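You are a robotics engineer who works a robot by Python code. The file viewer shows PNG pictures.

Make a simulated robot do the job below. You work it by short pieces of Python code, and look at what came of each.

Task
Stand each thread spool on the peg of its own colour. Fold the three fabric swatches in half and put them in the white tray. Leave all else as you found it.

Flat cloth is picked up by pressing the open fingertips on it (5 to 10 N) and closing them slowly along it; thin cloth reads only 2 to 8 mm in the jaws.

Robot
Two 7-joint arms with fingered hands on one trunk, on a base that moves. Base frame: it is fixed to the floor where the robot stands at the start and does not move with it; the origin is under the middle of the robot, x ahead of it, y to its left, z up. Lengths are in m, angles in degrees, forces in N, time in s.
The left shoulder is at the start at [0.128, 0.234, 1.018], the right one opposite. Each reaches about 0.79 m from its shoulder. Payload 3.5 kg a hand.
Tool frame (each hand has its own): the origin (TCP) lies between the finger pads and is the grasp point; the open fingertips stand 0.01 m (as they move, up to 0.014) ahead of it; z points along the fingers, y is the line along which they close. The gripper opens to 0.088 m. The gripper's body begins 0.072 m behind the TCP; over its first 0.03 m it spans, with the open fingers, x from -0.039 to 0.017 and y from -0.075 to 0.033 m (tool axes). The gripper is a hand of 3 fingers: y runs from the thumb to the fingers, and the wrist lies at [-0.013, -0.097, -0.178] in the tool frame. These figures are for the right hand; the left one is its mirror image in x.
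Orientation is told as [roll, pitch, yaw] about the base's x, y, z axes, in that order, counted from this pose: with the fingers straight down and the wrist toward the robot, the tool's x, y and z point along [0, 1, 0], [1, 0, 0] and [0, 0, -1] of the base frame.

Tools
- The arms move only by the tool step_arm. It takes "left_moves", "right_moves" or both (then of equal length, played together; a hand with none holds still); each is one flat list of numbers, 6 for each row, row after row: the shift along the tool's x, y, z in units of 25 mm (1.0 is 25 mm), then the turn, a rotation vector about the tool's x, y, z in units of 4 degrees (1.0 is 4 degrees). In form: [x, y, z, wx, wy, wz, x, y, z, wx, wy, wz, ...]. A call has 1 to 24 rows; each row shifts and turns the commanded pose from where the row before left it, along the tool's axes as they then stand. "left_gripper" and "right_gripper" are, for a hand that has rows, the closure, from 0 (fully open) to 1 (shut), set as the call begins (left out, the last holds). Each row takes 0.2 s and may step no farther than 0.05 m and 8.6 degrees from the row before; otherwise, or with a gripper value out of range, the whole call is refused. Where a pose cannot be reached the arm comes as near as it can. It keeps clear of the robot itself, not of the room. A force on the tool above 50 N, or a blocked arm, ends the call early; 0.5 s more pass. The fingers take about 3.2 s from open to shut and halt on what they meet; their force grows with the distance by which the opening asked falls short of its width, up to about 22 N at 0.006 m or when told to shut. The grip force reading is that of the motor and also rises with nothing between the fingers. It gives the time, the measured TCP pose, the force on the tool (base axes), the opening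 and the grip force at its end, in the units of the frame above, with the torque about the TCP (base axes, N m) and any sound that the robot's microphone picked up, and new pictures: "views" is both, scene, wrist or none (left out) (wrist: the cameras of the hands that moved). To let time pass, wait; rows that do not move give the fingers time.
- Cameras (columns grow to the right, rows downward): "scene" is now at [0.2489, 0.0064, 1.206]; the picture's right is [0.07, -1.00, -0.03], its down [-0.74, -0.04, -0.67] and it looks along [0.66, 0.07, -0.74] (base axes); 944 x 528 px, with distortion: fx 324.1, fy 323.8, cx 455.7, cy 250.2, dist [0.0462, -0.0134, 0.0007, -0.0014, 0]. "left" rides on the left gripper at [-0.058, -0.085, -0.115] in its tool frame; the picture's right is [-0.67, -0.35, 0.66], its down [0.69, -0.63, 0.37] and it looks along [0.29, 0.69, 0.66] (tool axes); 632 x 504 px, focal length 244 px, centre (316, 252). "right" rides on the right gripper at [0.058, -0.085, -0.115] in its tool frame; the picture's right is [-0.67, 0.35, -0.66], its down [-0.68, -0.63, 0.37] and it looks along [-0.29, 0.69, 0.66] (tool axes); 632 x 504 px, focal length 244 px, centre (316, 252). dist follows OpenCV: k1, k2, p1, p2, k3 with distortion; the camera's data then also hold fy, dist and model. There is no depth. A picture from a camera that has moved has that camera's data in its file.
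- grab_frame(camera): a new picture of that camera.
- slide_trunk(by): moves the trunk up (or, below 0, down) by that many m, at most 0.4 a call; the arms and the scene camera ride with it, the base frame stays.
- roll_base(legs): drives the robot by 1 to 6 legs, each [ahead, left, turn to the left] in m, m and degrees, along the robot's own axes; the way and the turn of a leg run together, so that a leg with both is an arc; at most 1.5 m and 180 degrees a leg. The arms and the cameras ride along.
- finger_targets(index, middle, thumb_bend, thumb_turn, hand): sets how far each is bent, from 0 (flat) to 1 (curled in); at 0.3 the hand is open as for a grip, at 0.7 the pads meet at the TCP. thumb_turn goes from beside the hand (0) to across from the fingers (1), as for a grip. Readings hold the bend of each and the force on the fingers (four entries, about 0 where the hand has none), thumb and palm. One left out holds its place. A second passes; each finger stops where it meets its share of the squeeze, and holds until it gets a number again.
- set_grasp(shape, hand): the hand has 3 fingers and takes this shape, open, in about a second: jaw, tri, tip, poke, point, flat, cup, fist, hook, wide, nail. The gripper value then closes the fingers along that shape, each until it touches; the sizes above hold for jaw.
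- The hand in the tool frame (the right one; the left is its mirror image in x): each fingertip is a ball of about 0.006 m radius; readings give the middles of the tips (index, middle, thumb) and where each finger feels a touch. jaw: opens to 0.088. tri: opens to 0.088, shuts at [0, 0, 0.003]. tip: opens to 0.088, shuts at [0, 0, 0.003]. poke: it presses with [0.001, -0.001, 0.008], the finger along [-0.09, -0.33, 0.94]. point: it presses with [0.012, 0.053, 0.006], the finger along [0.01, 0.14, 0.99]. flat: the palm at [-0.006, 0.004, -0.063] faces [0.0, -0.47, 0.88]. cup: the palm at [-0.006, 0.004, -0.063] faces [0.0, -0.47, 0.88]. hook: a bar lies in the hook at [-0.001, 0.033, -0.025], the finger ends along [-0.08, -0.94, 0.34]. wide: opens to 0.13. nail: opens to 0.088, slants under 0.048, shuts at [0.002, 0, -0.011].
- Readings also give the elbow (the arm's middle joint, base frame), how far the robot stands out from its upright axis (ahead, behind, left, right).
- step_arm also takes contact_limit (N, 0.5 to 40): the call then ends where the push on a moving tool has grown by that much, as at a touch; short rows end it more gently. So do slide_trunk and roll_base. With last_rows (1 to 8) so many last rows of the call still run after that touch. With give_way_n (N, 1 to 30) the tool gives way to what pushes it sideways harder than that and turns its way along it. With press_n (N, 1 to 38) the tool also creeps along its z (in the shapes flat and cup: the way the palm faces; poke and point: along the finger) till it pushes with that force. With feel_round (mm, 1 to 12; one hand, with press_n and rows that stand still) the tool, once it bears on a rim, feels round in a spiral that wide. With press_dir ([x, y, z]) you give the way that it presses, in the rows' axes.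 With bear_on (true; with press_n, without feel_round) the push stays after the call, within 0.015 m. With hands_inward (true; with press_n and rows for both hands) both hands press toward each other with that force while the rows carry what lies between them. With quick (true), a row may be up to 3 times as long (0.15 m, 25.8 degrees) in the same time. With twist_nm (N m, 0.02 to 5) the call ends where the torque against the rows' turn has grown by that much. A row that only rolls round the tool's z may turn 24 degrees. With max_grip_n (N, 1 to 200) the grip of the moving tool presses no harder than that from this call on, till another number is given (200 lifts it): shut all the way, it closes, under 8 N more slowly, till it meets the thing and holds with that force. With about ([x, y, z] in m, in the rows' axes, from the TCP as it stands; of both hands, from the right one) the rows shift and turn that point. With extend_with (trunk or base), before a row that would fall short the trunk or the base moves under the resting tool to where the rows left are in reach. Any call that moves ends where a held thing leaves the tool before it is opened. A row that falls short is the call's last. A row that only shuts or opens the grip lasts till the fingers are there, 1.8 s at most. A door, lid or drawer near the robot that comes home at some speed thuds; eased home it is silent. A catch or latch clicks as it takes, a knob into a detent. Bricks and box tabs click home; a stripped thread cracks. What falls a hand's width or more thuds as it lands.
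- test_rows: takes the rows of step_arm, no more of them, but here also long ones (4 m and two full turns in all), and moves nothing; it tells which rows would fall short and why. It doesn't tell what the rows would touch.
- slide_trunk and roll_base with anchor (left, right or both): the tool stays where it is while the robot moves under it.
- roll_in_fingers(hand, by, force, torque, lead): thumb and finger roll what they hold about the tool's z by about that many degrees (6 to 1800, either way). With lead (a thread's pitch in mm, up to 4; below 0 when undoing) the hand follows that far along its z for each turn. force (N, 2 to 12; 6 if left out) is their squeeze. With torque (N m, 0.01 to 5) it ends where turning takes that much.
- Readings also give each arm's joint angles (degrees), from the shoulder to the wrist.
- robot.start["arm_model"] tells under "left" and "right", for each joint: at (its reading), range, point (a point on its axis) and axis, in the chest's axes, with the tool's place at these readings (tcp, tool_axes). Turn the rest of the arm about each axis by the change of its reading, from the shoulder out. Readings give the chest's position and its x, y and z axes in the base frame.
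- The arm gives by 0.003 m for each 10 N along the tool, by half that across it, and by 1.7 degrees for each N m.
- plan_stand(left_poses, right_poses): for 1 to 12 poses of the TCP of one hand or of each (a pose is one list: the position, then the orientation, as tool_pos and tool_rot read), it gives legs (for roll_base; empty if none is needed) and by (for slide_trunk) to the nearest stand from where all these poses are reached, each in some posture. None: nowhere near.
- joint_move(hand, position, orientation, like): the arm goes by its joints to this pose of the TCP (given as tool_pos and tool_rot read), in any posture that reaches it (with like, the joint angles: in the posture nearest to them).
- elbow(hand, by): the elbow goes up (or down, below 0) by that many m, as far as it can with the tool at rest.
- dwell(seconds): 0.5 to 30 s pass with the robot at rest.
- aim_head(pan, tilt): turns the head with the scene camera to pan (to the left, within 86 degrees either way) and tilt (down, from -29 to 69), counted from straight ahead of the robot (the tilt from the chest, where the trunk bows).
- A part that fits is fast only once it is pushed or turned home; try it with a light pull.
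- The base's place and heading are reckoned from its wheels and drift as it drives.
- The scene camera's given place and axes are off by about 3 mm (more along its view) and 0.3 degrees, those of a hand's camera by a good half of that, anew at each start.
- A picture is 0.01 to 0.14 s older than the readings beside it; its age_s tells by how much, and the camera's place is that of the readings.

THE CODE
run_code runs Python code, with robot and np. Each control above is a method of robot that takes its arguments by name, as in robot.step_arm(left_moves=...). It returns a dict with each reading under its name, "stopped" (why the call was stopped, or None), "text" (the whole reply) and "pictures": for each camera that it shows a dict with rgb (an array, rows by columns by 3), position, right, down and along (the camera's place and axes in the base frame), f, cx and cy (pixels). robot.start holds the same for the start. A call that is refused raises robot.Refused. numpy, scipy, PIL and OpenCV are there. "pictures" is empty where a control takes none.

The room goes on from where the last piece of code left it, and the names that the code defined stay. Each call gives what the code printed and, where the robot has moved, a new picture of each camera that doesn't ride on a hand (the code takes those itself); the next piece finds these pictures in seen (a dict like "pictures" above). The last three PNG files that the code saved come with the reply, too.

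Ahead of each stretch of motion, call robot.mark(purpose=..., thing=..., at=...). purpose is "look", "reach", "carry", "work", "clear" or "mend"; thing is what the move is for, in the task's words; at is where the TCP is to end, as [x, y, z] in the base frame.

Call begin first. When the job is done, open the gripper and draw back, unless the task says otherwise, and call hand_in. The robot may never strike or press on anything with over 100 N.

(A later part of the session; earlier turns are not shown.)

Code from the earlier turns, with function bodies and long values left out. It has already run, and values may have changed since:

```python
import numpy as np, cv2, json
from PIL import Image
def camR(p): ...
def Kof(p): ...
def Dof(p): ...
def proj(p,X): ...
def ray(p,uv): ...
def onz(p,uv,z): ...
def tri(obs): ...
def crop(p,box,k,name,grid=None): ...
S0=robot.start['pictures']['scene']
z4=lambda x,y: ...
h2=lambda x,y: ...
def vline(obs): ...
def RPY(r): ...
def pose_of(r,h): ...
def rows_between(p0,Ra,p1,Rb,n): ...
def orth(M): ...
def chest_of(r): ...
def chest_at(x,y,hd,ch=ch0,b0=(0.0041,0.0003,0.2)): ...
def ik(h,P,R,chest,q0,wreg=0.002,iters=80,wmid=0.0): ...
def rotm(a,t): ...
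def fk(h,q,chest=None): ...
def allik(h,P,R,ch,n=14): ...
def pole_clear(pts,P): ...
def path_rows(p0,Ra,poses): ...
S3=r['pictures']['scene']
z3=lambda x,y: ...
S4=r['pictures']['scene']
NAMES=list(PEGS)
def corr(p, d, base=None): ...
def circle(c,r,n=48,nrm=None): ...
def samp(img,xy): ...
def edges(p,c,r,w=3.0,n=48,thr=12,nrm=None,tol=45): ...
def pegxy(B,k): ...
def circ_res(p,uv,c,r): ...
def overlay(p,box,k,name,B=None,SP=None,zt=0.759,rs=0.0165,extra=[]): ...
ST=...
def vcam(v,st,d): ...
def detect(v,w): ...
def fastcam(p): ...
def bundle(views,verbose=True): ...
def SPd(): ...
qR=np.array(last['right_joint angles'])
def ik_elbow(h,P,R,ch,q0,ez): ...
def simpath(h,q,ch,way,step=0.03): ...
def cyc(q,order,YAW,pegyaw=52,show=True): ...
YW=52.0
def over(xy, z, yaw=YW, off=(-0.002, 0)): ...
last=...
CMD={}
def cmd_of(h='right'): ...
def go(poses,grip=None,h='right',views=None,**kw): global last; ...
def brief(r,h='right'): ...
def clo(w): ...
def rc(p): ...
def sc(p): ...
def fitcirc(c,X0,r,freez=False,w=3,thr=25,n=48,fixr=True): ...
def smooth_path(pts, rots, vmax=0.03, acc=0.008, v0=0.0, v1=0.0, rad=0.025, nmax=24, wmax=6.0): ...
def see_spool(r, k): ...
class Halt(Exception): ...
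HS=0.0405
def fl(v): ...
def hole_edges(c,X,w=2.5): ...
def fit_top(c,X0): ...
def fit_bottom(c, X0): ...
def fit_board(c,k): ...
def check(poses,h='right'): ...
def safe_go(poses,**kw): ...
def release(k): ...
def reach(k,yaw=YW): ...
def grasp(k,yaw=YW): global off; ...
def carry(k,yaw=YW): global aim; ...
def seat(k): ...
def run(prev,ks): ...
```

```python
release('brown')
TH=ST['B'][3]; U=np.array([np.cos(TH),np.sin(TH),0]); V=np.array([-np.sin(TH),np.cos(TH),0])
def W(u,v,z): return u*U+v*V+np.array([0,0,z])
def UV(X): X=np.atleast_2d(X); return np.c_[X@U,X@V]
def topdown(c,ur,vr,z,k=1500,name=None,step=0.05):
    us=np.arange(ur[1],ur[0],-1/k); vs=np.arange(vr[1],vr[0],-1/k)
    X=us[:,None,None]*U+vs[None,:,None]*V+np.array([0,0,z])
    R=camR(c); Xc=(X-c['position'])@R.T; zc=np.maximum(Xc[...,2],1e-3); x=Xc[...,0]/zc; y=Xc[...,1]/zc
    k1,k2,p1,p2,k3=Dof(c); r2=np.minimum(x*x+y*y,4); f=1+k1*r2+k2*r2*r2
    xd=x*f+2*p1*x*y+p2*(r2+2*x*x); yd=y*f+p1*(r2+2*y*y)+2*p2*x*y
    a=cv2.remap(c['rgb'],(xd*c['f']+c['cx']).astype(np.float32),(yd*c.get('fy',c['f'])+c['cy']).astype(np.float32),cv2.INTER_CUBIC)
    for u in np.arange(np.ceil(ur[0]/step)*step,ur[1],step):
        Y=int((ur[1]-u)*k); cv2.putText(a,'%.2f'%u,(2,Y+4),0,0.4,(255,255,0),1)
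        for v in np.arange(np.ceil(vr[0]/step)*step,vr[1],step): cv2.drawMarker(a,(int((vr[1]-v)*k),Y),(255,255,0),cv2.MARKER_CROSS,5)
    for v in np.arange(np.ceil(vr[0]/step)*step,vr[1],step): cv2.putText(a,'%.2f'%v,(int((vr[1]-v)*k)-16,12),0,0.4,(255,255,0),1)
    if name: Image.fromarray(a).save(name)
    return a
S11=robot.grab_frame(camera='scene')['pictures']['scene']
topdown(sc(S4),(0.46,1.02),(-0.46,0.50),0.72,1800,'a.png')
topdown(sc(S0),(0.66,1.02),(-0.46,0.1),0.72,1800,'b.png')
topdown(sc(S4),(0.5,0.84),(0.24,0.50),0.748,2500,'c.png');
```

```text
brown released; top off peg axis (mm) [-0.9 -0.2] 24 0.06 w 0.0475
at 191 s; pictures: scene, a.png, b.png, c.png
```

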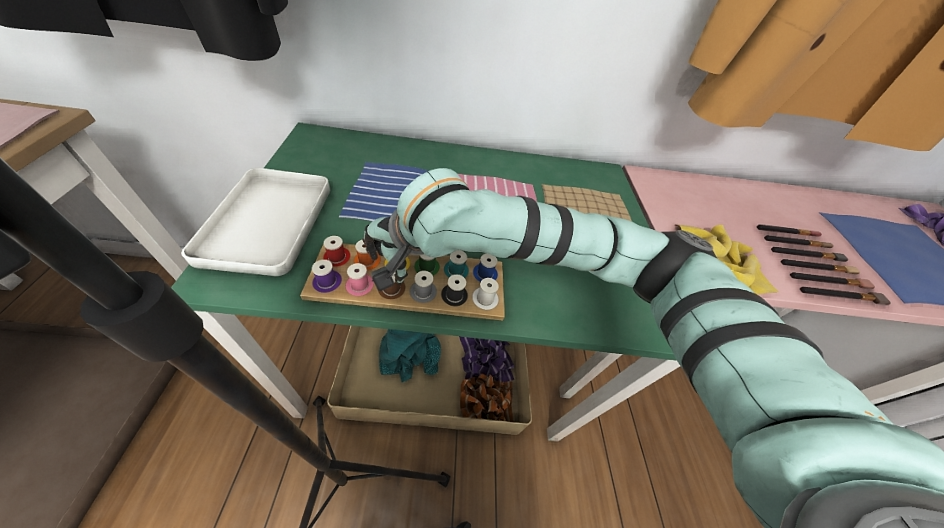

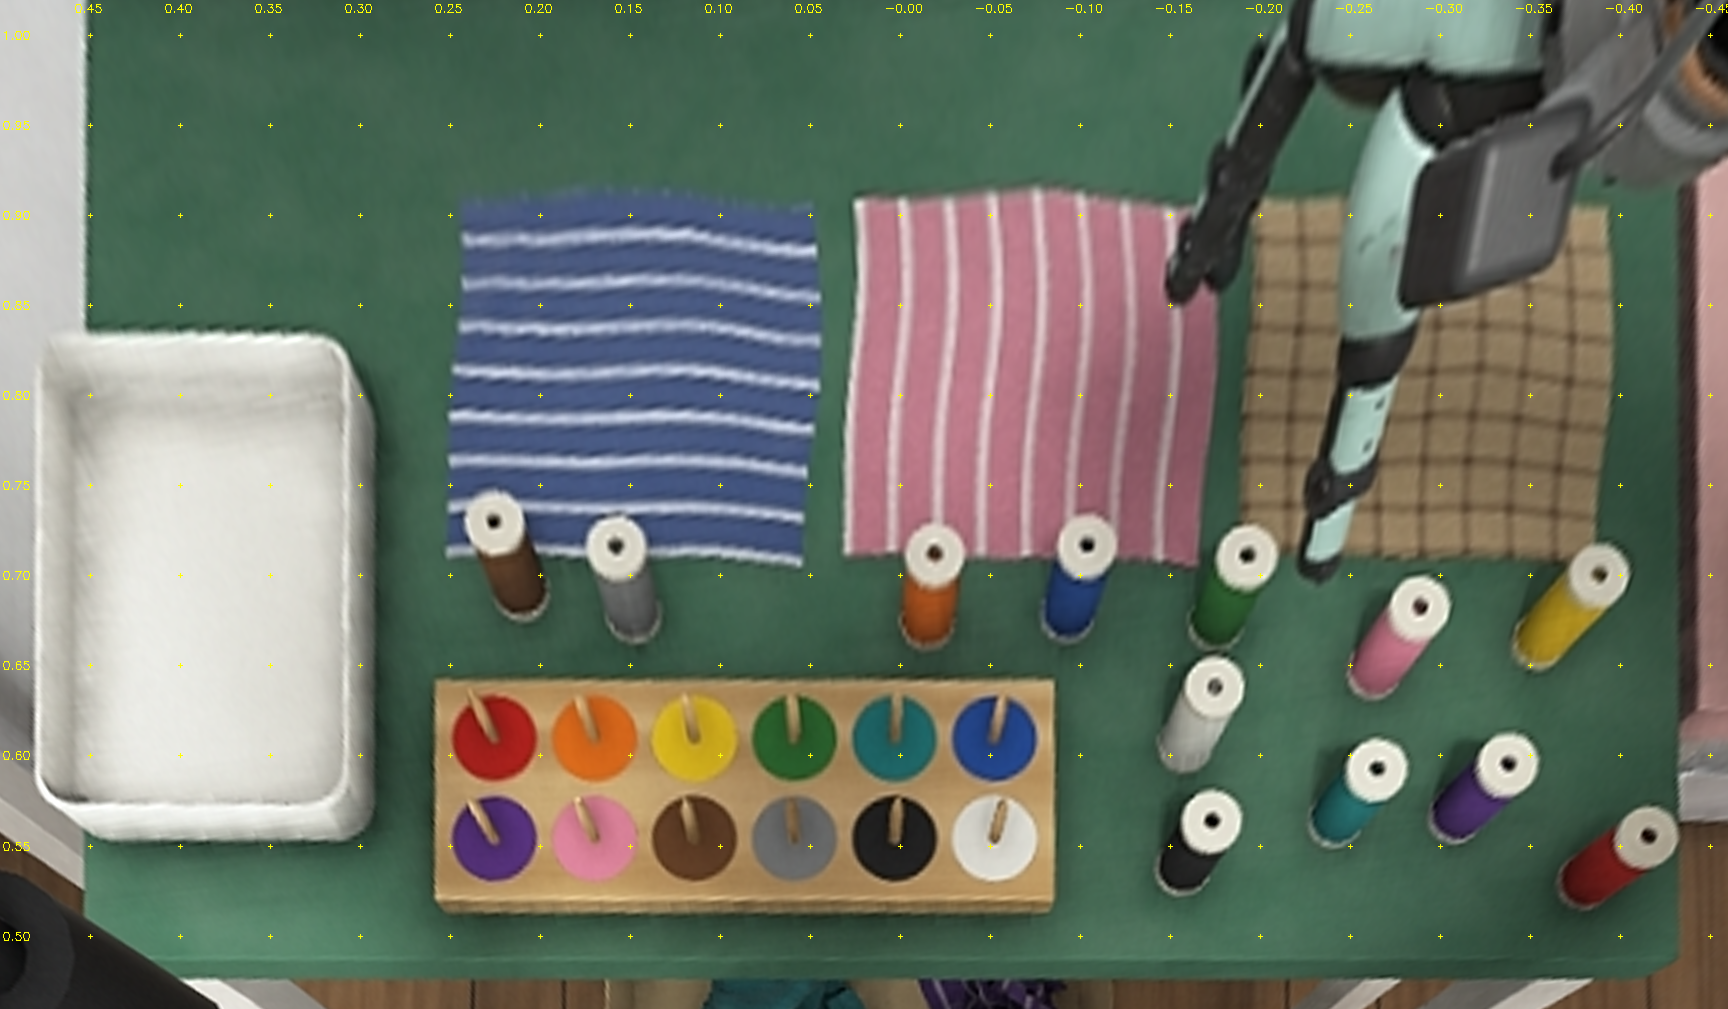

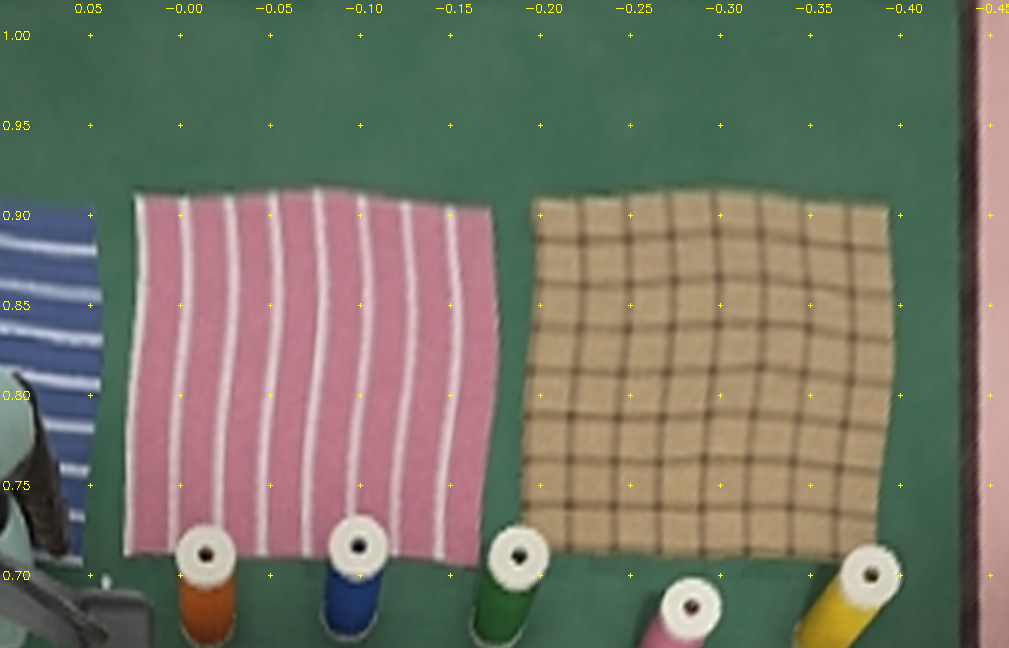

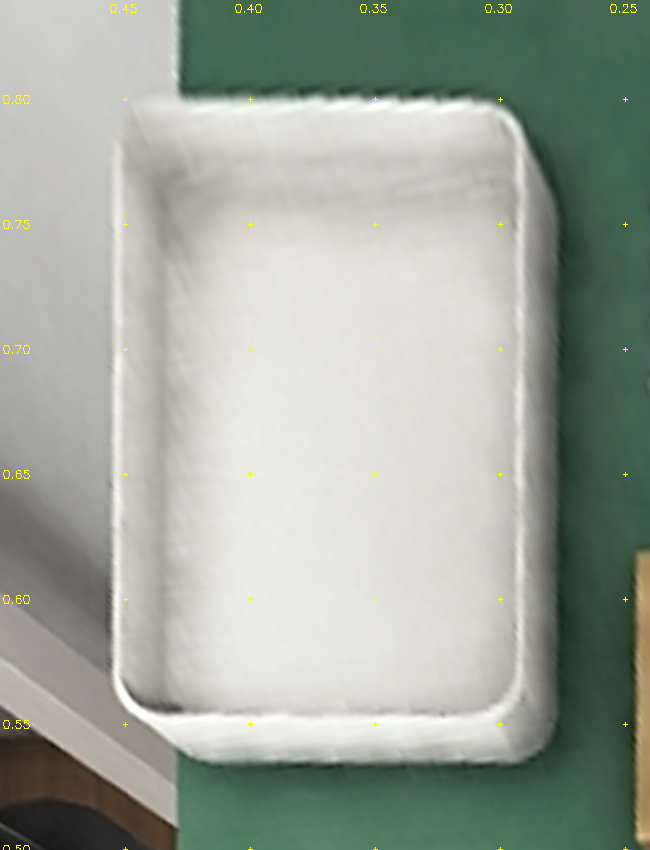

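```python
YU=np.degrees(TH)
VC={'blue':0.148,'pink':-0.072,'tan':-0.292}
def PS(u,v,z,yaw,roll=0,pitch=0): return fl(W(u,v,z))+[roll,pitch,float(yaw)]
far=[PS(0.885,v,0.728,YU) for v in VC.values()]; near=[PS(0.72,v,0.735,YU) for v in VC.values()]
trayS=[PS(0.676,0.41,0.735,YU+90),PS(0.676,0.33,0.84,YU+90)]
trayL=[PS(0.76,0.372,0.92,YU),PS(0.59,0.372,0.735,YU)]
for name,ps in (('folds',far+near),('folds+side',far+near+trayS),('folds+long',far+near+trayL),('blue+side',far[:1]+near[:1]+trayS),('tray side',trayS),('tray long',trayL),('bluefar',far[:1]),('tanfar',far[2:])):
    print(name,robot.plan_stand(right_poses=ps)['text'].replace('\n',' '))
c=sc(S3)
for hh in (0.45,0.6,0.7,0.8): print(hh,onz(c,[h2(*v) for v in [(768,527),(836,477),(903,476),(1155,559),(1212,601),(1243,688)]],hh)[:,:2].round(3).tolist())
crop(S11,(280,400,620,528),4,'a.png',20)
```

```text
folds legs: [[0.0, -0.15, 0.0], [0.0, 0.0, 30.0]] by: -0.1
folds+side legs: [[0.0, -0.075, 0.0], [0.0, 0.0, 30.0]] by: -0.1
folds+long legs: [[0.0, -0.15, 0.0], [0.0, 0.0, 60.0]] by: -0.1
blue+side legs: [[0.0, 0.0, 60.0]] by: -0.1
tray side legs: [[0.0, 0.0, 60.0]] by: -0.1
tray long legs: [[0.225, 0.525, 0.0]] by: 0.0
bluefar legs: [[0.0, -0.075, 0.0], [0.0, 0.0, 30.0]] by: -0.1
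tanfar legs: [[0.0, -0.15, 0.0]] by: -0.1
0.45 [[0.133, 0.255], [0.212, 0.199], [0.237, 0.127], [0.239, -0.159], [0.216, -0.225], [0.142, -0.28]]
0.6 [[0.146, 0.205], [0.208, 0.161], [0.229, 0.104], [0.23, -0.122], [0.212, -0.175], [0.153, -0.218]]
0.7 [[0.155, 0.172], [0.206, 0.136], [0.223, 0.089], [0.224, -0.097], [0.209, -0.141], [0.16, -0.176]]
0.8 [[0.163, 0.14], [0.204, 0.111], [0.217, 0.074], [0.217, -0.073], [0.206, -0.107], [0.168, -0.135]]
at 191 s; pictures: scene, a.png
```

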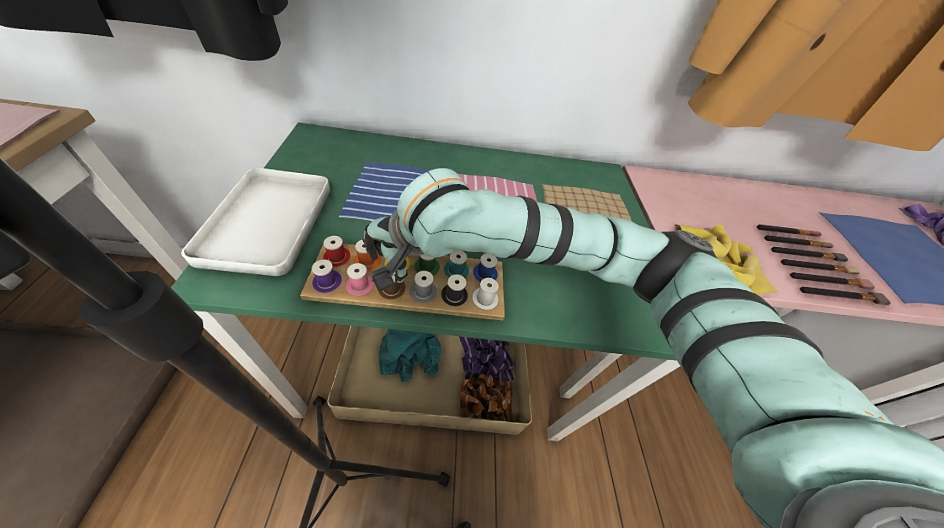

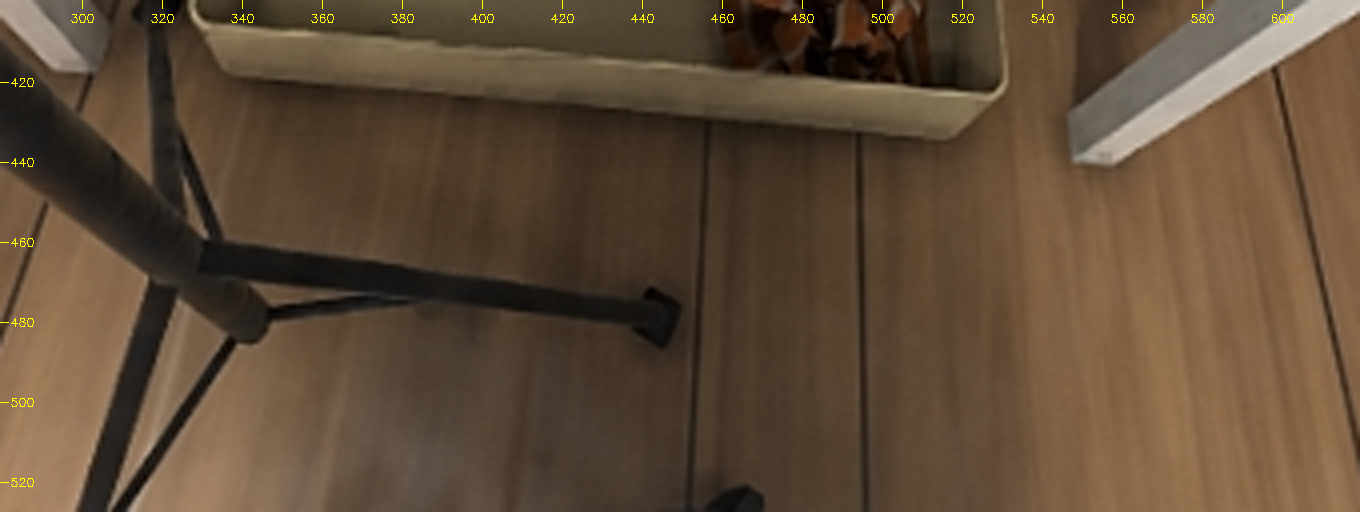

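```python
print('dark thing',onz(sc(S11),[(468,522)],0.0),onz(sc(S11),[(468,522)],0.15),'bottom edge',onz(sc(S11),[(300,527),(400,527),(500,527),(600,527)],0.15))
ch=chest_of(last); q=np.array(last['right_joint angles']); SH=fk('right',q,ch)[2][1]; print(SH)
for b in (29.4,-30):
    for d in np.arange(0.66,0.86,0.02):
        P=np.r_[SH[:2]+d*np.array([np.cos(np.radians(b)),np.sin(np.radians(b))]),0.78]
        t=robot.test_rows(right_moves=rows_between(*CMD['right'],P,RPY([0,0,b]),8))['text'].split('\n')[0]
        print(b,round(d,2),t[t.find('degrees;')+8:][:110] if 'short' in t else t)
```

```text
dark thing [[ 0.2883 -0.0952  0.    ]] [[ 0.2812 -0.0755  0.15  ]] bottom edge [[ 0.2014  0.3155  0.15  ]
 [ 0.242   0.0862  0.15  ]
 [ 0.287  -0.1556  0.15  ]
 [ 0.3366 -0.4089  0.15  ]]
[ 0.2306 -0.171   1.0141]
29.4 0.66 every row is in reach
29.4 0.68 every row is in reach
29.4 0.7  the last pose is in reach with the trunk moved by -0.1 m; with extend_with the robot looks for a place from w
29.4 0.72  the last pose is in reach with the trunk moved by -0.05 m; with extend_with the robot looks for a place from 
29.4 0.74  the last pose is in reach with the trunk moved by -0.1 m; with extend_with the robot looks for a place from w
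29.4 0.76  no clear posture reaches the last pose from here; it does with the base 0.2 m ahead and 0.0 to the left; with
29.4 0.78  no clear posture reaches the last pose from here; it does with the base 0.2 m ahead and 0.0 to the left; with
29.4 0.8  no clear posture reaches the last pose from here; it does with the base 0.2 m ahead and 0.0 to the left; with
29.4 0.82  no clear posture reaches the last pose from here; it does with the base 0.2 m ahead and 0.0 to the left; with
29.4 0.84  no clear posture reaches the last pose from here; it does with the base 0.2 m ahead and 0.0 to the left; with
-30 0.66 every row is in reach
-30 0.68 every row is in reach
-30 0.7  the last pose is in reach with the trunk moved by -0.05 m; with extend_with the robot looks for a place from 
-30 0.72  no clear posture reaches the last pose from here; it does with the base 0.0 m ahead and -0.1 to the left; wit
-30 0.74  no clear posture reaches the last pose from here; it does with the base 0.071 m ahead and -0.071 to the left;
-30 0.76  no clear posture reaches the last pose from here; it does with the base 0.0 m ahead and -0.2 to the left; wit
-30 0.78  no clear posture reaches the last pose from here; it does with the base 0.0 m ahead and -0.2 to the left; wit
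-30 0.8  no clear posture reaches the last pose from here; it does with the base 0.0 m ahead and -0.2 to the left; wit
-30 0.82  no clear posture reaches the last pose from here; it does with the base 0.141 m ahead and -0.141 to the left;
-30 0.84  no clear posture reaches the last pose from here; it does with the base 0.0 m ahead and -0.3 to the left; wit
at 191 s; pictures: scene
```

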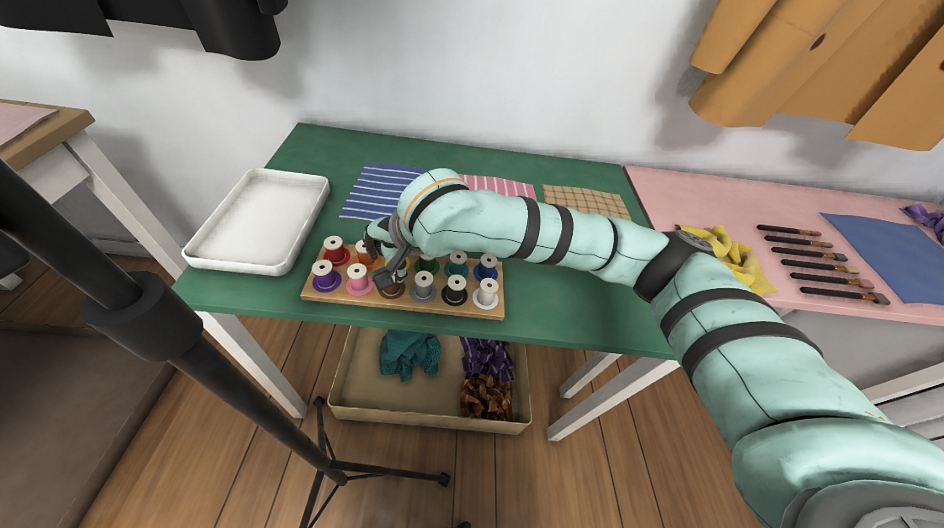

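```python
chN=chest_of(last); bN=tuple(last['robot x, y, heading'])
def RT(yaw,tilt=0,side=0):
    # yaw from the table's depth axis; tilt>0: fingers point toward tool +y; side>0: toward tool +x
    return RPY([0,0,YU+yaw])@rotm([1,0,0],-np.radians(tilt))@rotm([0,1,0],np.radians(side))
def rep(name,Q,E,err):
    uv=UV(E); i=E[:,2].argmin()
    print('  %-11s'%name,Q.min(0).round(0),Q.max(0).round(0),'elb low',uv[i].round(2),E[i,2].round(2),'hi',E[:,2].max().round(2),'err',round(err,3))
for st in [(0.05,-0.05,65),(0.065,-0.06,75),(0.06,-0.09,60)]:
    ch=chest_at(*st,ch=chN,b0=bN); print(st,fk('right',qR,ch)[2][1])
    q,e=ik_elbow('right',W(0.882,VC['tan'],0.76),RT(0),ch,[-10,60,40,60,90,-70,45],0.90); print(q.round(0),e)
    for k in ('tan','pink','blue'):
        v=VC[k]
        Q,E,err=simpath('right',q,ch,[(W(0.882,v,0.77),RT(0)),(W(0.882,v,0.728),RT(0)),(W(0.82,v,0.79),RT(0,8)),(W(0.755,v,0.735),RT(0,15)),(W(0.755,v,0.78),RT(0,10))]); q=Q[-1]; rep('fold '+k,Q,E,err)
    for k in ('blue','pink','tan'):
        v=VC[k]
        Q,E,err=simpath('right',q,ch,[(W(0.785,v,0.78),RT(0)),(W(0.785,v,0.728),RT(0)),(W(0.77,v,0.86),RT(0)),(W(0.676,0.33,0.86),RT(90,10)),(W(0.676,0.41,0.735),RT(90)),(W(0.676,0.39,0.80),RT(90))]); q=Q[-1]; rep('carry '+k,Q,E,err)
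```

```text
(0.05, -0.05, 65) [ 0.3178 -0.0388  1.0115]
[-12.  61.  59.  63.  75. -75.  25.] 3.790397157853487e-15
  fold tan    [-30.  28.  57.  61.  59. -77.  22.] [ -9.  62.  68. 107.  76. -63.  39.] elb low [ 0.34 -0.34] 0.82 hi 0.9 err 0.0
  fold pink   [-28.  39.  30.  78.  39. -99.  43.] [  7.  66.  66. 122.  68. -77.  84.] elb low [ 0.44 -0.3 ] 0.83 hi 0.89 err 0.0
  fold blue   [  -8.   52.   -3.   62.   40. -123.   77.] [ 49.  63.  37. 118.  59. -89. 109.] elb low [ 0.54 -0.14] 0.82 hi 0.89 err 0.0
  carry blue  [  34.   33.   -2.   52.   54. -144.   -8.] [ 67.  55.  12. 102.  91. -85. 109.] elb low [ 0.56 -0.11] 0.83 hi 0.88 err 0.0
  carry pink  [   2.   31.    2.   52.   57. -132.   -8.] [ 67.  57.  52. 116.  90. -87.  87.] elb low [ 0.47 -0.24] 0.8 hi 0.88 err 0.0
  carry tan   [ -14.   33.   -2.   52.   66. -118.   -8.] [ 67.  56.  83. 118.  96. -85.  49.] elb low [ 0.42 -0.28] 0.8 hi 0.88 err 0.0
(0.065, -0.06, 75) [ 0.3268 -0.0025  1.0115]
[-24.  53.  73.  64.  77. -75.  21.] 5.130192564110865e-15
  fold tan    [-35.  17.  70.  61.  64. -76.  18.] [-21.  53.  78. 106.  78. -63.  32.] elb low [ 0.33 -0.3 ] 0.82 hi 0.9 err 0.0
  fold pink   [-34.  27.  48.  83.  39. -98.  37.] [ -8.  58.  76. 125.  71. -76.  78.] elb low [ 0.41 -0.28] 0.82 hi 0.88 err 0.0
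  fold blue   [ -19.   42.   14.   72.   40. -125.   80.] [ 29.  63.  52. 122.  59. -93. 109.] elb low [ 0.55 -0.14] 0.82 hi 0.88 err 0.0
  carry blue  [  17.   37.   13.   67.   55. -150.   -1.] [ 55.  58.  30. 110.  93. -94. 114.] elb low [ 0.56 -0.11] 0.82 hi 0.86 err 0.0
  carry pink  [  -3.   32.   17.   67.   56. -140.   -3.] [ 56.  47.  70. 121.  91. -98.  84.] elb low [ 0.46 -0.2 ] 0.78 hi 0.84 err 0.0
  carry tan   [ -13.   30.   20.   67.   64. -131.   -3.] [ 56.  45. 101. 121. 102. -98.  48.] elb low [ 0.48 -0.17] 0.77 hi 0.84 err 0.0
(0.06, -0.09, 60) [ 0.3278 -0.1022  1.0115]
[ -6.  64.  46.  72.  73. -76.  39.] 9.138143957628562e-14
  fold tan    [-27.  35.  43.  70.  50. -78.  37.] [ -4.  65.  58. 114.  74. -66.  54.] elb low [ 0.35 -0.4 ] 0.83 hi 0.9 err 0.0
  fold pink   [ -24.   47.   11.   78.   40. -105.   58.] [ 23.  68.  54. 121.  65. -80.  99.] elb low [ 0.49 -0.34] 0.85 hi 0.9 err 0.0
  fold blue   [   7.   47.  -17.   49.   39. -123.   78.] [ 66.  64.  18. 116.  60. -85. 111.] elb low [ 0.55 -0.14] 0.83 hi 0.91 err 0.0
  carry blue  [  49.   20.  -12.    3.   51. -141. -156.] [169.  49.  25.  93. 111. -46. 109.] elb low [ 0.56 -0.12] 0.85 hi 1.32 err 1.126
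  carry pink  [  76.  -22. -146.    3. -163.  -88. -171.] [169. 126.  47. 143. 133. 163.   8.] elb low [0.51 0.08] 0.97 hi 1.32 err 0.9
  carry tan   [  57.   29. -125.   13. -138.   15. -171.] [ 97. 145. -49. 120. -85.  63. -96.] elb low [0.51 0.08] 0.97 hi 1.2 err 0.248
at 191 s; pictures: none, as the robot has not moved
```

```python
Lx=robot.grab_frame(camera='left')['pictures']['left']; crop(Lx,(0,0,632,504),1,'a.png')
p0,Ra=CMD['right']; PA=W(0.80,-0.27,0.83); RA=RT(0)
poses=smooth_path([p0,p0+[0.02,-0.02,0.035],PA],[(0,Ra),(1,RA)],vmax=0.04,acc=0.009,rad=0.04)
mg,er,E,Q,t=check(poses); print(PA,mg,er,t,Q[-1].round(0),E[-1].round(2))
for h,q in (('right',Q[-1]),('left',np.array(last['left_joint angles']))):
    Pp,Rp,_,_=fk(h,q,chN)
    for s in np.linspace(0,1,13)[1:]:
        ch=chest_at(bN[0]+(0.04-bN[0])*s,bN[1]+(-0.05-bN[1])*s,bN[2]+(65-bN[2])*s,ch=chN,b0=bN)
        q,err,mg,pts=ik(h,Pp,Rp,ch,q)
        if round(s*12)%3==0: print(h,q.round(0),round(err,3),pts[3].round(2))
```

```text
[ 0.8274 -0.1683  0.83  ] 27.27604095415039 1.6733689139269598e-07 every row is in reach [ 58.  81. -31.  75.  86. -74.  53.] [ 0.48 -0.34  0.99]
right [ 34. 101. -26.  83.  94. -57.  54.] 0.0 [ 0.48 -0.34  1.06]
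right [ 18. 125. -46.  88. 118. -23.  40.] 0.0 [ 0.49 -0.26  1.16]
right [ 38. 132. -79.  92. 136. -15.  18.] 0.0 [ 0.5  -0.22  1.18]
right [  60.  139. -106.   92.  144.  -15.    4.] 0.0 [ 0.5  -0.21  1.18]
left [ 69. 114. -55. 119.  91. -74.  96.] 0.0 [-0.19  0.47  1.12]
left [ 75.  96. -51. 113.  91. -88.  96.] 0.0 [-0.2   0.48  1.07]
left [ 83.  79. -52. 105.  90. -95.  94.] 0.0 [-0.2   0.48  1.03]
left [ 89.  63. -55.  95.  87. -97.  90.] 0.0 [-0.19  0.46  1.01]
at 191 s; pictures: scene, a.png
```

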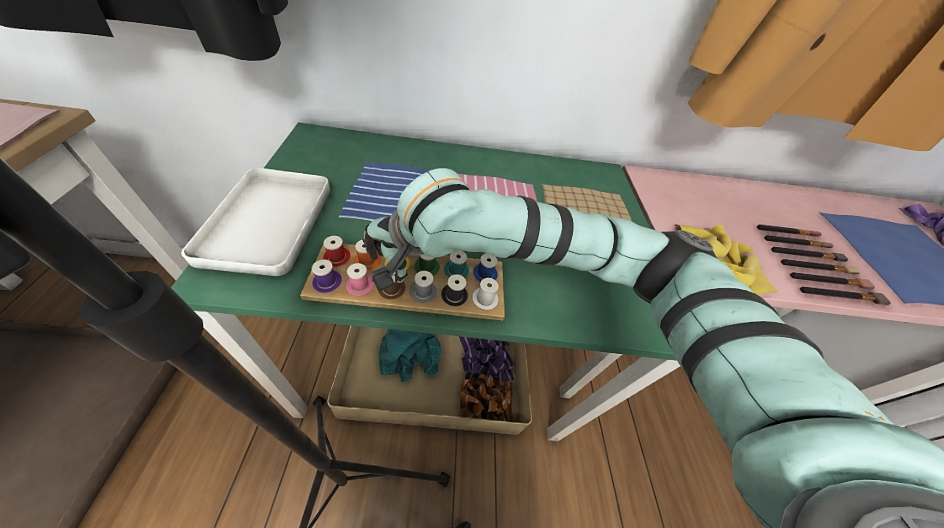

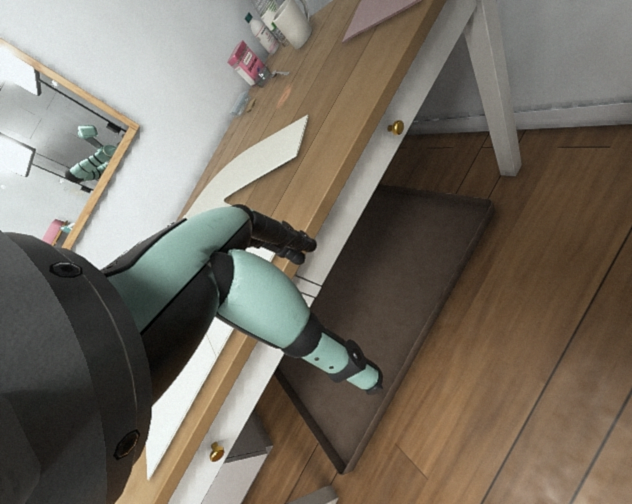

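```python
qn=np.array(last['right_joint angles'])
for zA,ez in ((0.86,0.87),(0.86,0.90),(0.84,0.87)):
    PA=W(0.80,-0.28,zA)
    qA,e=ik_elbow('right',PA,RA,chN,[40,55,10,75,86,-90,50],ez); print(zA,ez,qA.round(0),e)
    T=[fk('right',qn+(qA-qn)*s,chN) for s in np.linspace(0,1,9)]
    print(np.array([t[0] for t in T]).round(3).T,np.array([t[2][3] for t in T]).round(2).T)
    q=qA
    for s in np.linspace(0,1,13)[1:]:
        ch=chest_at(bN[0]+(0.04-bN[0])*s,bN[1]+(-0.05-bN[1])*s,bN[2]+(65-bN[2])*s,ch=chN,b0=bN)
        q,err,mg,pts=ik('right',PA,RA,ch,q)
        if round(s*12)%4==0: print('  ',q.round(0),round(err,3),pts[3].round(2))
    for k in ('tan','pink','blue'):
        v=VC[k]
        Q,E,err=simpath('right',q,ch,[(W(0.882,v,0.77),RT(0)),(W(0.882,v,0.728),RT(0)),(W(0.82,v,0.79),RT(0,8)),(W(0.755,v,0.735),RT(0,15)),(W(0.755,v,0.78),RT(0,10))]); q=Q[-1]; rep('fold '+k,Q,E,err)
```

```text
0.86 0.87 [  64.   38.   37.   73.   44. -115.   30.] 1.494044860657571e-05
[[ 0.522  0.587  0.65   0.707  0.757  0.795  0.821  0.832  0.829]
 [ 0.181  0.183  0.165  0.127  0.074  0.011 -0.056 -0.121 -0.178]
 [ 0.801  0.853  0.898  0.933  0.952  0.954  0.938  0.906  0.86 ]] [[ 0.52  0.52  0.52  0.51  0.51  0.51  0.51  0.5   0.5 ]
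 [-0.18 -0.18 -0.18 -0.18 -0.18 -0.18 -0.18 -0.19 -0.19]
 [ 0.92  0.92  0.91  0.91  0.9   0.9   0.89  0.88  0.87]]
   [  52.   43.   54.   84.   50. -126.   31.] 0.0 [ 0.52 -0.16  0.85]
   [  41.   47.   73.   89.   54. -133.   29.] 0.0 [ 0.54 -0.13  0.84]
   [  30.   51.   94.   90.   56. -137.   25.] 0.0 [ 0.56 -0.09  0.84]
  fold tan    [  16.   22.   84.   57.   43. -128.    2.] [ 26.  55.  97. 105.  60. -88.  21.] elb low [ 0.41 -0.17] 0.74 hi 0.86 err 0.0
  fold pink   [  18.   12.   62.   76.   29. -116.   17.] [ 40.  41.  92. 121.  57. -95.  36.] elb low [ 0.38 -0.1 ] 0.72 hi 0.81 err 0.0
  fold blue   [  33.   13.   32.   59.    3. -115.   38.] [ 60.  35.  62. 117.  33. -89.  58.] elb low [ 0.41 -0.01] 0.74 hi 0.85 err 0.0
0.86 0.9 [  55.   56.   13.   72.   67. -105.   44.] 4.151541891275208e-15
[[ 0.522  0.581  0.638  0.69   0.735  0.773  0.801  0.82   0.829]
 [ 0.181  0.168  0.143  0.107  0.06   0.006 -0.053 -0.116 -0.178]
 [ 0.801  0.824  0.843  0.858  0.869  0.875  0.875  0.87   0.86 ]] [[ 0.52  0.52  0.51  0.51  0.51  0.51  0.5   0.5   0.49]
 [-0.18 -0.19 -0.2  -0.21 -0.22 -0.24 -0.25 -0.26 -0.27]
 [ 0.92  0.92  0.91  0.91  0.91  0.91  0.9   0.9   0.9 ]]
   [  31.   62.   34.   83.   74. -109.   48.] 0.0 [ 0.5  -0.28  0.89]
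   [  10.   59.   59.   88.   77. -114.   46.] 0.0 [ 0.51 -0.26  0.87]
   [  -4.   53.   82.   90.   79. -118.   42.] 0.0 [ 0.51 -0.22  0.86]
  fold tan    [  -7.   23.   71.   57.   58. -113.   13.] [  6.  58.  81. 105.  74. -81.  37.] elb low [ 0.36 -0.26] 0.76 hi 0.87 err 0.0
  fold pink   [  -5.   25.   46.   76.   35. -112.   31.] [ 25.  51.  78. 121.  65. -92.  60.] elb low [ 0.4  -0.21] 0.75 hi 0.83 err 0.0
  fold blue   [  14.   29.   16.   58.   20. -120.   62.] [ 54.  46.  49. 116.  47. -91.  81.] elb low [ 0.47 -0.08] 0.76 hi 0.86 err 0.0
0.84 0.87 [  57.   45.   25.   73.   55. -109.   37.] 2.7186221596485174e-14
[[ 0.522  0.582  0.641  0.696  0.744  0.783  0.811  0.826  0.829]
 [ 0.181  0.177  0.156  0.121  0.072  0.015 -0.049 -0.114 -0.178]
 [ 0.801  0.835  0.865  0.887  0.899  0.9    0.89   0.87   0.84 ]] [[ 0.52  0.52  0.51  0.51  0.51  0.5   0.5   0.5   0.49]
 [-0.18 -0.19 -0.19 -0.2  -0.2  -0.21 -0.22 -0.22 -0.23]
 [ 0.92  0.92  0.91  0.9   0.9   0.89  0.88  0.88  0.87]]
   [  39.   50.   44.   84.   62. -117.   39.] 0.0 [ 0.5  -0.22  0.85]
   [  23.   51.   65.   89.   67. -122.   38.] 0.0 [ 0.51 -0.2   0.83]
   [  10.   49.   86.   90.   69. -125.   34.] 0.0 [ 0.52 -0.17  0.83]
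  fold tan    [   3.   22.   77.   57.   51. -117.   10.] [ 13.  56.  88. 105.  65. -85.  28.] elb low [ 0.38 -0.21] 0.74 hi 0.86 err 0.0
  fold pink   [   6.   18.   53.   76.   32. -115.   25.] [ 32.  45.  84. 121.  62. -94.  49.] elb low [ 0.39 -0.16] 0.73 hi 0.82 err 0.0
  fold blue   [  23.   21.   23.   58.   12. -116.   51.] [ 56.  40.  55. 117.  41. -91.  70.] elb low [ 0.44 -0.05] 0.74 hi 0.86 err 0.0
at 191 s; pictures: none, as the robot has not moved
```

```python
for zA,ez in ((0.85,0.93),(0.85,0.945),(0.85,0.96),(0.85,0.975)):
    PA=W(0.80,-0.28,zA)
    qA,e=ik_elbow('right',PA,RA,chN,[50,65,0,75,86,-90,50],ez); print(zA,ez,qA.round(0),e)
    q=qA
    for s in np.linspace(0,1,13)[1:]:
        ch=chest_at(bN[0]+(0.04-bN[0])*s,bN[1]+(-0.05-bN[1])*s,bN[2]+(65-bN[2])*s,ch=chN,b0=bN)
        q,err,mg,pts=ik('right',PA,RA,ch,q)
    print('  ',q.round(0),round(err,3),pts[3].round(2))
    for k in ('tan','pink','blue'):
        v=VC[k]
        Q,E,err=simpath('right',q,ch,[(W(0.882,v,0.77),RT(0)),(W(0.882,v,0.728),RT(0)),(W(0.82,v,0.79),RT(0,8)),(W(0.755,v,0.735),RT(0,15)),(W(0.755,v,0.78),RT(0,10))]); q=Q[-1]; rep('fold '+k,Q,E,err)
    for k in ('blue','pink','tan'):
        v=VC[k]
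        Q,E,err=simpath('right',q,ch,[(W(0.785,v,0.78),RT(0)),(W(0.785,v,0.728),RT(0)),(W(0.77,v,0.86),RT(0)),(W(0.676,0.33,0.86),RT(90,10)),(W(0.676,0.41,0.735),RT(90)),(W(0.676,0.39,0.80),RT(90))]); q=Q[-1]; rep('carry '+k,Q,E,err)
```

```text
0.85 0.93 [ 53.  66.  -2.  72.  76. -93.  48.] 2.97894269267479e-13
   [-23.  55.  74.  90.  84. -98.  44.] 0.0 [ 0.48 -0.28  0.91]
  fold tan    [-24.  27.  59.  56.  60. -94.  19.] [ -4.  62.  71. 105.  81. -67.  39.] elb low [ 0.34 -0.32] 0.81 hi 0.9 err 0.0
  fold pink   [ -22.   38.   33.   75.   38. -102.   40.] [ 12.  62.  68. 120.  67. -81.  78.] elb low [ 0.42 -0.28] 0.81 hi 0.88 err 0.0
  fold blue   [  -2.   46.    3.   58.   35. -122.   72.] [ 51.  57.  39. 116.  56. -88. 101.] elb low [ 0.52 -0.12] 0.8 hi 0.89 err 0.0
  carry blue  [  35.   32.    2.   49.   49. -146.  -11.] [ 69.  49.  19. 100.  90. -86. 100.] elb low [ 0.54 -0.09] 0.82 hi 0.88 err 0.0
  carry pink  [   7.   30.    6.   49.   55. -138.  -12.] [ 69.  53.  53. 114.  87. -88.  83.] elb low [ 0.46 -0.22] 0.79 hi 0.88 err 0.0
  carry tan   [  -4.   30.    7.   49.   62. -127.  -12.] [ 69.  49.  86. 115.  96. -88.  48.] elb low [ 0.46 -0.21] 0.79 hi 0.88 err 0.0
0.85 0.945 [ 53.  70.  -8.  72.  79. -89.  49.] 3.46226835842846e-13
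   [-30.  57.  72.  90.  86. -91.  45.] 0.0 [ 0.48 -0.29  0.93]
  fold tan    [-31.  30.  55.  56.  59. -88.  20.] [ -8.  64.  69. 105.  83. -62.  40.] elb low [ 0.33 -0.34] 0.83 hi 0.92 err 0.0
  fold pink   [-28.  41.  28.  75.  39. -96.  43.] [  8.  68.  65. 119.  68. -75.  85.] elb low [ 0.44 -0.31] 0.84 hi 0.9 err 0.0
  fold blue   [  -9.   55.   -5.   58.   41. -120.   76.] [ 51.  65.  37. 115.  60. -86. 109.] elb low [ 0.54 -0.14] 0.83 hi 0.9 err 0.0
  carry blue  [  34.   34.   -4.   49.   55. -138.  -10.] [ 69.  60.   9. 100.  92. -83. 108.] elb low [ 0.55 -0.11] 0.85 hi 0.89 err 0.0
  carry pink  [   0.   34.   -2.   49.   58. -126.  -10.] [ 69.  60.  51. 114.  92. -84.  86.] elb low [ 0.47 -0.25] 0.82 hi 0.89 err 0.0
  carry tan   [ -19.   37.   -8.   49.   67. -110.   -9.] [ 69.  62.  81. 115.  95. -81.  47.] elb low [ 0.42 -0.3 ] 0.82 hi 0.9 err 0.0
0.85 0.96 [ 54.  74. -14.  72.  82. -85.  50.] 2.501598439688454e-16
   [-36.  59.  71.  89.  88. -85.  45.] 0.0 [ 0.48 -0.3   0.95]
  fold tan    [-37.  33.  50.  56.  58. -81.  21.] [-12.  66.  67. 105.  86. -56.  42.] elb low [ 0.33 -0.36] 0.86 hi 0.95 err 0.0
  fold pink   [-35.  44.  22.  75.  40. -90.  47.] [  5.  74.  62. 119.  71. -68.  92.] elb low [ 0.45 -0.32] 0.88 hi 0.93 err 0.0
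  fold blue   [ -16.   62.  -13.   58.   46. -115.   79.] [ 52.  75.  35. 115.  64. -83. 117.] elb low [ 0.56 -0.15] 0.87 hi 0.93 err 0.0
  carry blue  [  34.   38.  -11.   49.   61. -126.   -9.] [ 69.  72.   2. 100.  95. -80. 111.] elb low [ 0.57 -0.12] 0.88 hi 0.93 err 0.0
  carry pink  [ -12.   39.  -15.   49.   61. -113.   -9.] [ 70.  71.  51. 113.  97. -78.  87.] elb low [ 0.48 -0.28] 0.86 hi 0.92 err 0.0
  carry tan   [-36.  44. -28.  49.  73. -92.  -8.] [ 72.  84.  76. 114. 103. -65.  46.] elb low [ 0.41 -0.34] 0.87 hi 0.97 err 0.0
0.85 0.975 [ 56.  77. -21.  73.  84. -81.  51.] 4.867379374903005e-13
   [-40.  60.  70.  89.  89. -81.  45.] 0.0 [ 0.47 -0.31  0.97]
  fold tan    [-41.  35.  47.  56.  57. -78.  22.] [-14.  68.  66. 105.  87. -53.  44.] elb low [ 0.34 -0.37] 0.88 hi 0.96 err 0.0
  fold pink   [-39.  46.  18.  74.  40. -85.  49.] [  2.  78.  60. 119.  73. -64.  97.] elb low [ 0.46 -0.33] 0.91 hi 0.95 err 0.0
  fold blue   [ -21.   64.  -18.   58.   49. -111.   80.] [ 53.  82.  34. 114.  67. -82. 121.] elb low [ 0.57 -0.15] 0.89 hi 0.96 err 0.0
  carry blue  [  35.   40.  -16.   49.   64. -120.   -9.] [ 70.  78.  -2. 100.  97. -77. 112.] elb low [0.56 0.02] 0.89 hi 0.96 err 0.0
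  carry pink  [ -20.   43.  -24.   49.   63. -105.   -8.] [ 71.  82.  52. 113. 101. -73.  88.] elb low [ 0.58 -0.05] 0.89 hi 0.97 err 0.0
  carry tan   [-65.  51. -21.  49.  76. -82. -38.] [ 65. 146.  73. 114. 163. -21.  46.] elb low [ 0.41 -0.36] 0.91 hi 1.14 err 0.213
at 191 s; pictures: none, as the robot has not moved
```

```python
PA=W(0.80,-0.28,0.85)
qA,e=ik_elbow('right',PA,RA,chN,[54,74,-14,72,82,-85,50],0.955)
robot.mark(purpose='reach',thing='checked fabric swatch (stand for the swatches and the tray)',at=fl(PA))
r=robot.joint_move(hand='right',position=fl(PA),orientation=[0,0,float(YU)],like=fl(qA)); last=r; CMD['right']=(PA,RA); brief(r)
S12=robot.grab_frame(camera='scene')['pictures']['scene']
crop(S12,(280,200,540,340),6,'a.png')
if abs(r['right_elbow'][2]-0.955)<0.025:
    r=robot.roll_base(legs=[[0.006,-0.043,35.6]],anchor='both'); last=r; print(r['text'])
```

```text
t 193.1 stop None pos [0.8283, -0.178, 0.8502] [-0.1, 0.3, 7.1] err [-0.3  0.2  0.2] F [1.2, 1.0, -1.5] w 0.0475 gf 0.2 [0.1, 0.1, 0.0, 0.0, 0.1, 0.0] 
   q [53.5, 73.6, -11.9, 74.0, 81.8, -87.4, 51.1] elb [0.484, -0.33, 0.957] tips [[0.0052, 0.03, 0.0031], [-0.0093, 0.0299, 0.0036], [-0.0006, -0.0308, 0.0015]]
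time_s: 198.9
left_tool_pos: [0.1203, 0.646, 0.8853]
left_tool_rot: [0.0, 0.2, 74.6]
left_contact_force: [-1.8, 1.0, 0.4]
left_wrist_torque: [-0.3, -0.15, -0.2]
left_width: 0.0876
left_finger_force: 0.1
left_shape: jaw
left_bend: [0.3, 0.3, 0.3, 0.97]
left_finger forces: [0.1, 0.0, 0.1, 0.0, 0.0, 0.0]
left_fingertips: [[-0.0053, 0.0492, 0.0025], [0.0088, 0.0502, 0.0028], [-0.0002, -0.0502, 0.0012]]
left_joint angles: [90.1, 62.9, -55.6, 94.3, 87.3, -97.0, 89.9]
left_elbow: [-0.187, 0.457, 1.018]
right_tool_pos: [0.8278, -0.1757, 0.8495]
right_tool_rot: [0.0, 0.1, 7.3]
right_contact_force: [-0.7, 0.5, 0.6]
right_wrist_torque: [-0.11, 0.02, 0.08]
right_width: 0.0475
right_finger_force: 0.0
right_shape: jaw
right_bend: [0.48, 0.49, 0.49, 1.0]
right_finger forces: [0.1, 0.0, 0.0, 0.0, 0.0, 0.0]
right_fingertips: [[0.0052, 0.03, 0.0031], [-0.0093, 0.0299, 0.0036], [-0.0006, -0.0308, 0.0015]]
right_joint angles: [-32.7, 57.4, 72.3, 90.5, 87.6, -89.2, 45.2]
right_elbow: [0.476, -0.3, 0.94]
trunk travel left (down, up): [-0.107, 0.348]
robot x, y, heading: [0.0395, -0.0521, 65.3]
stands out: [0.73, 0.26, 0.49, 0.82]
chest position: [0.0707, 0.0094, 1.0171]
chest axes: [[0.3972, 0.862, -0.3149], [-0.908, 0.4189, 0.0014], [0.1331, 0.2854, 0.9491]]
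head pan, tilt: [-19.9, 32.0]
at 199 s; pictures: scene, a.png
```

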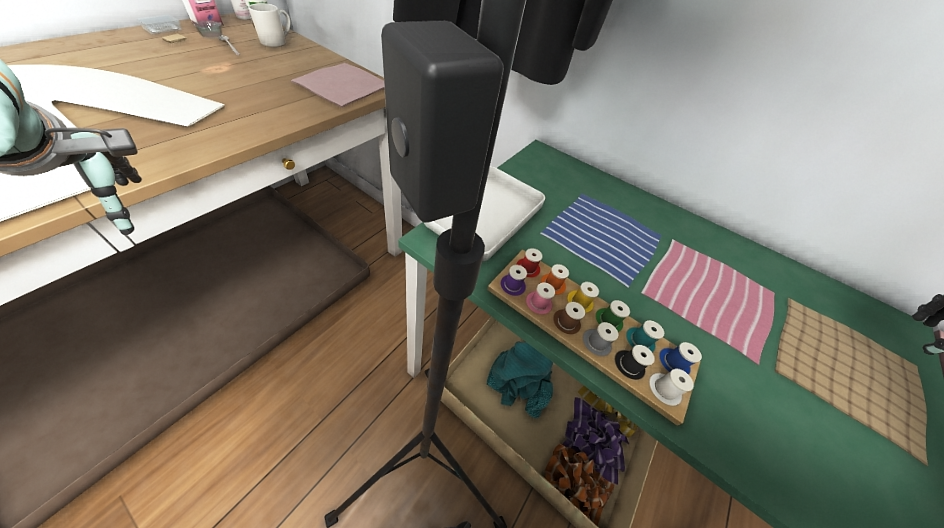

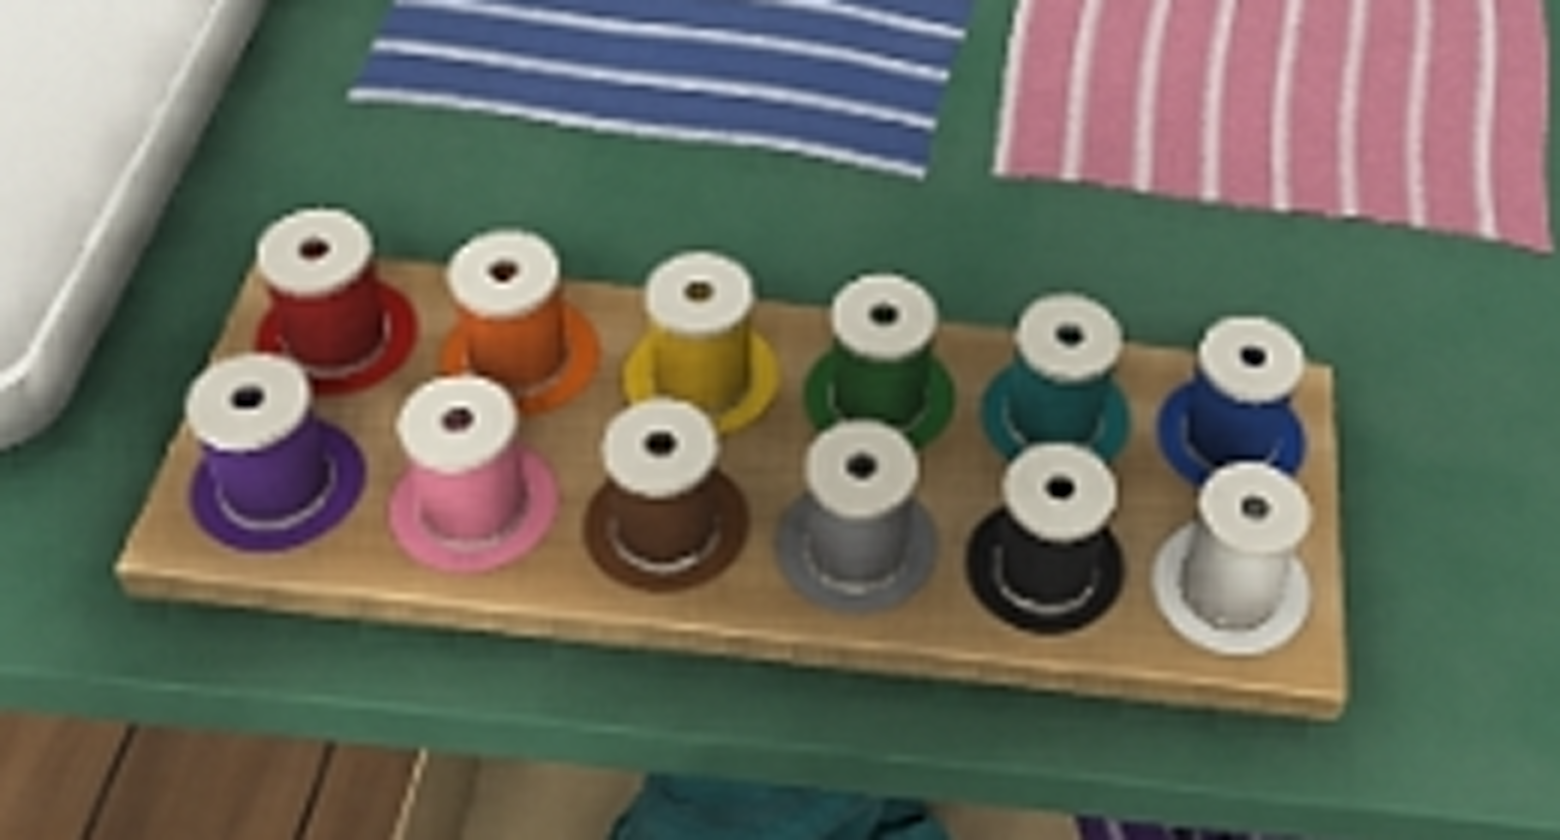

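```python
r=robot.aim_head(pan=-55,tilt=30); last=r
S13=r['pictures']['scene']; R13=robot.grab_frame(camera='right')['pictures']['right']
c=sc(S13)
d=[]
for k in NAMES:
    G=pegxy(ST['B'],k)+[0,0,HS]; X,n,m=fitcirc(c,G,0.0154,w=4)
    if X is not None: d.append((X-G)[:2])
print((np.array(d)*1000).round(1).T)
topdown(c,(0.50,0.96),(-0.44,0.48),0.72,1800,'a.png')
crop(R13,(0,0,632,504),2,'b.png',50)
topdown(rc(R13),(0.66,0.96),(-0.44,0.0),0.72,2500,'c.png');
```

```text
[[-3.3 -2.9 -2.4 -3.4 -3.  -3.3 -2.9 -2.4 -3.3 -2.8 -3.2 -1.8]
 [-0.6  0.3 -0.7  0.3  0.6  1.3 -0.1 -0.3 -0.2 -0.1  0.2  0.9]]
at 200 s; pictures: scene, a.png, b.png, c.png
```

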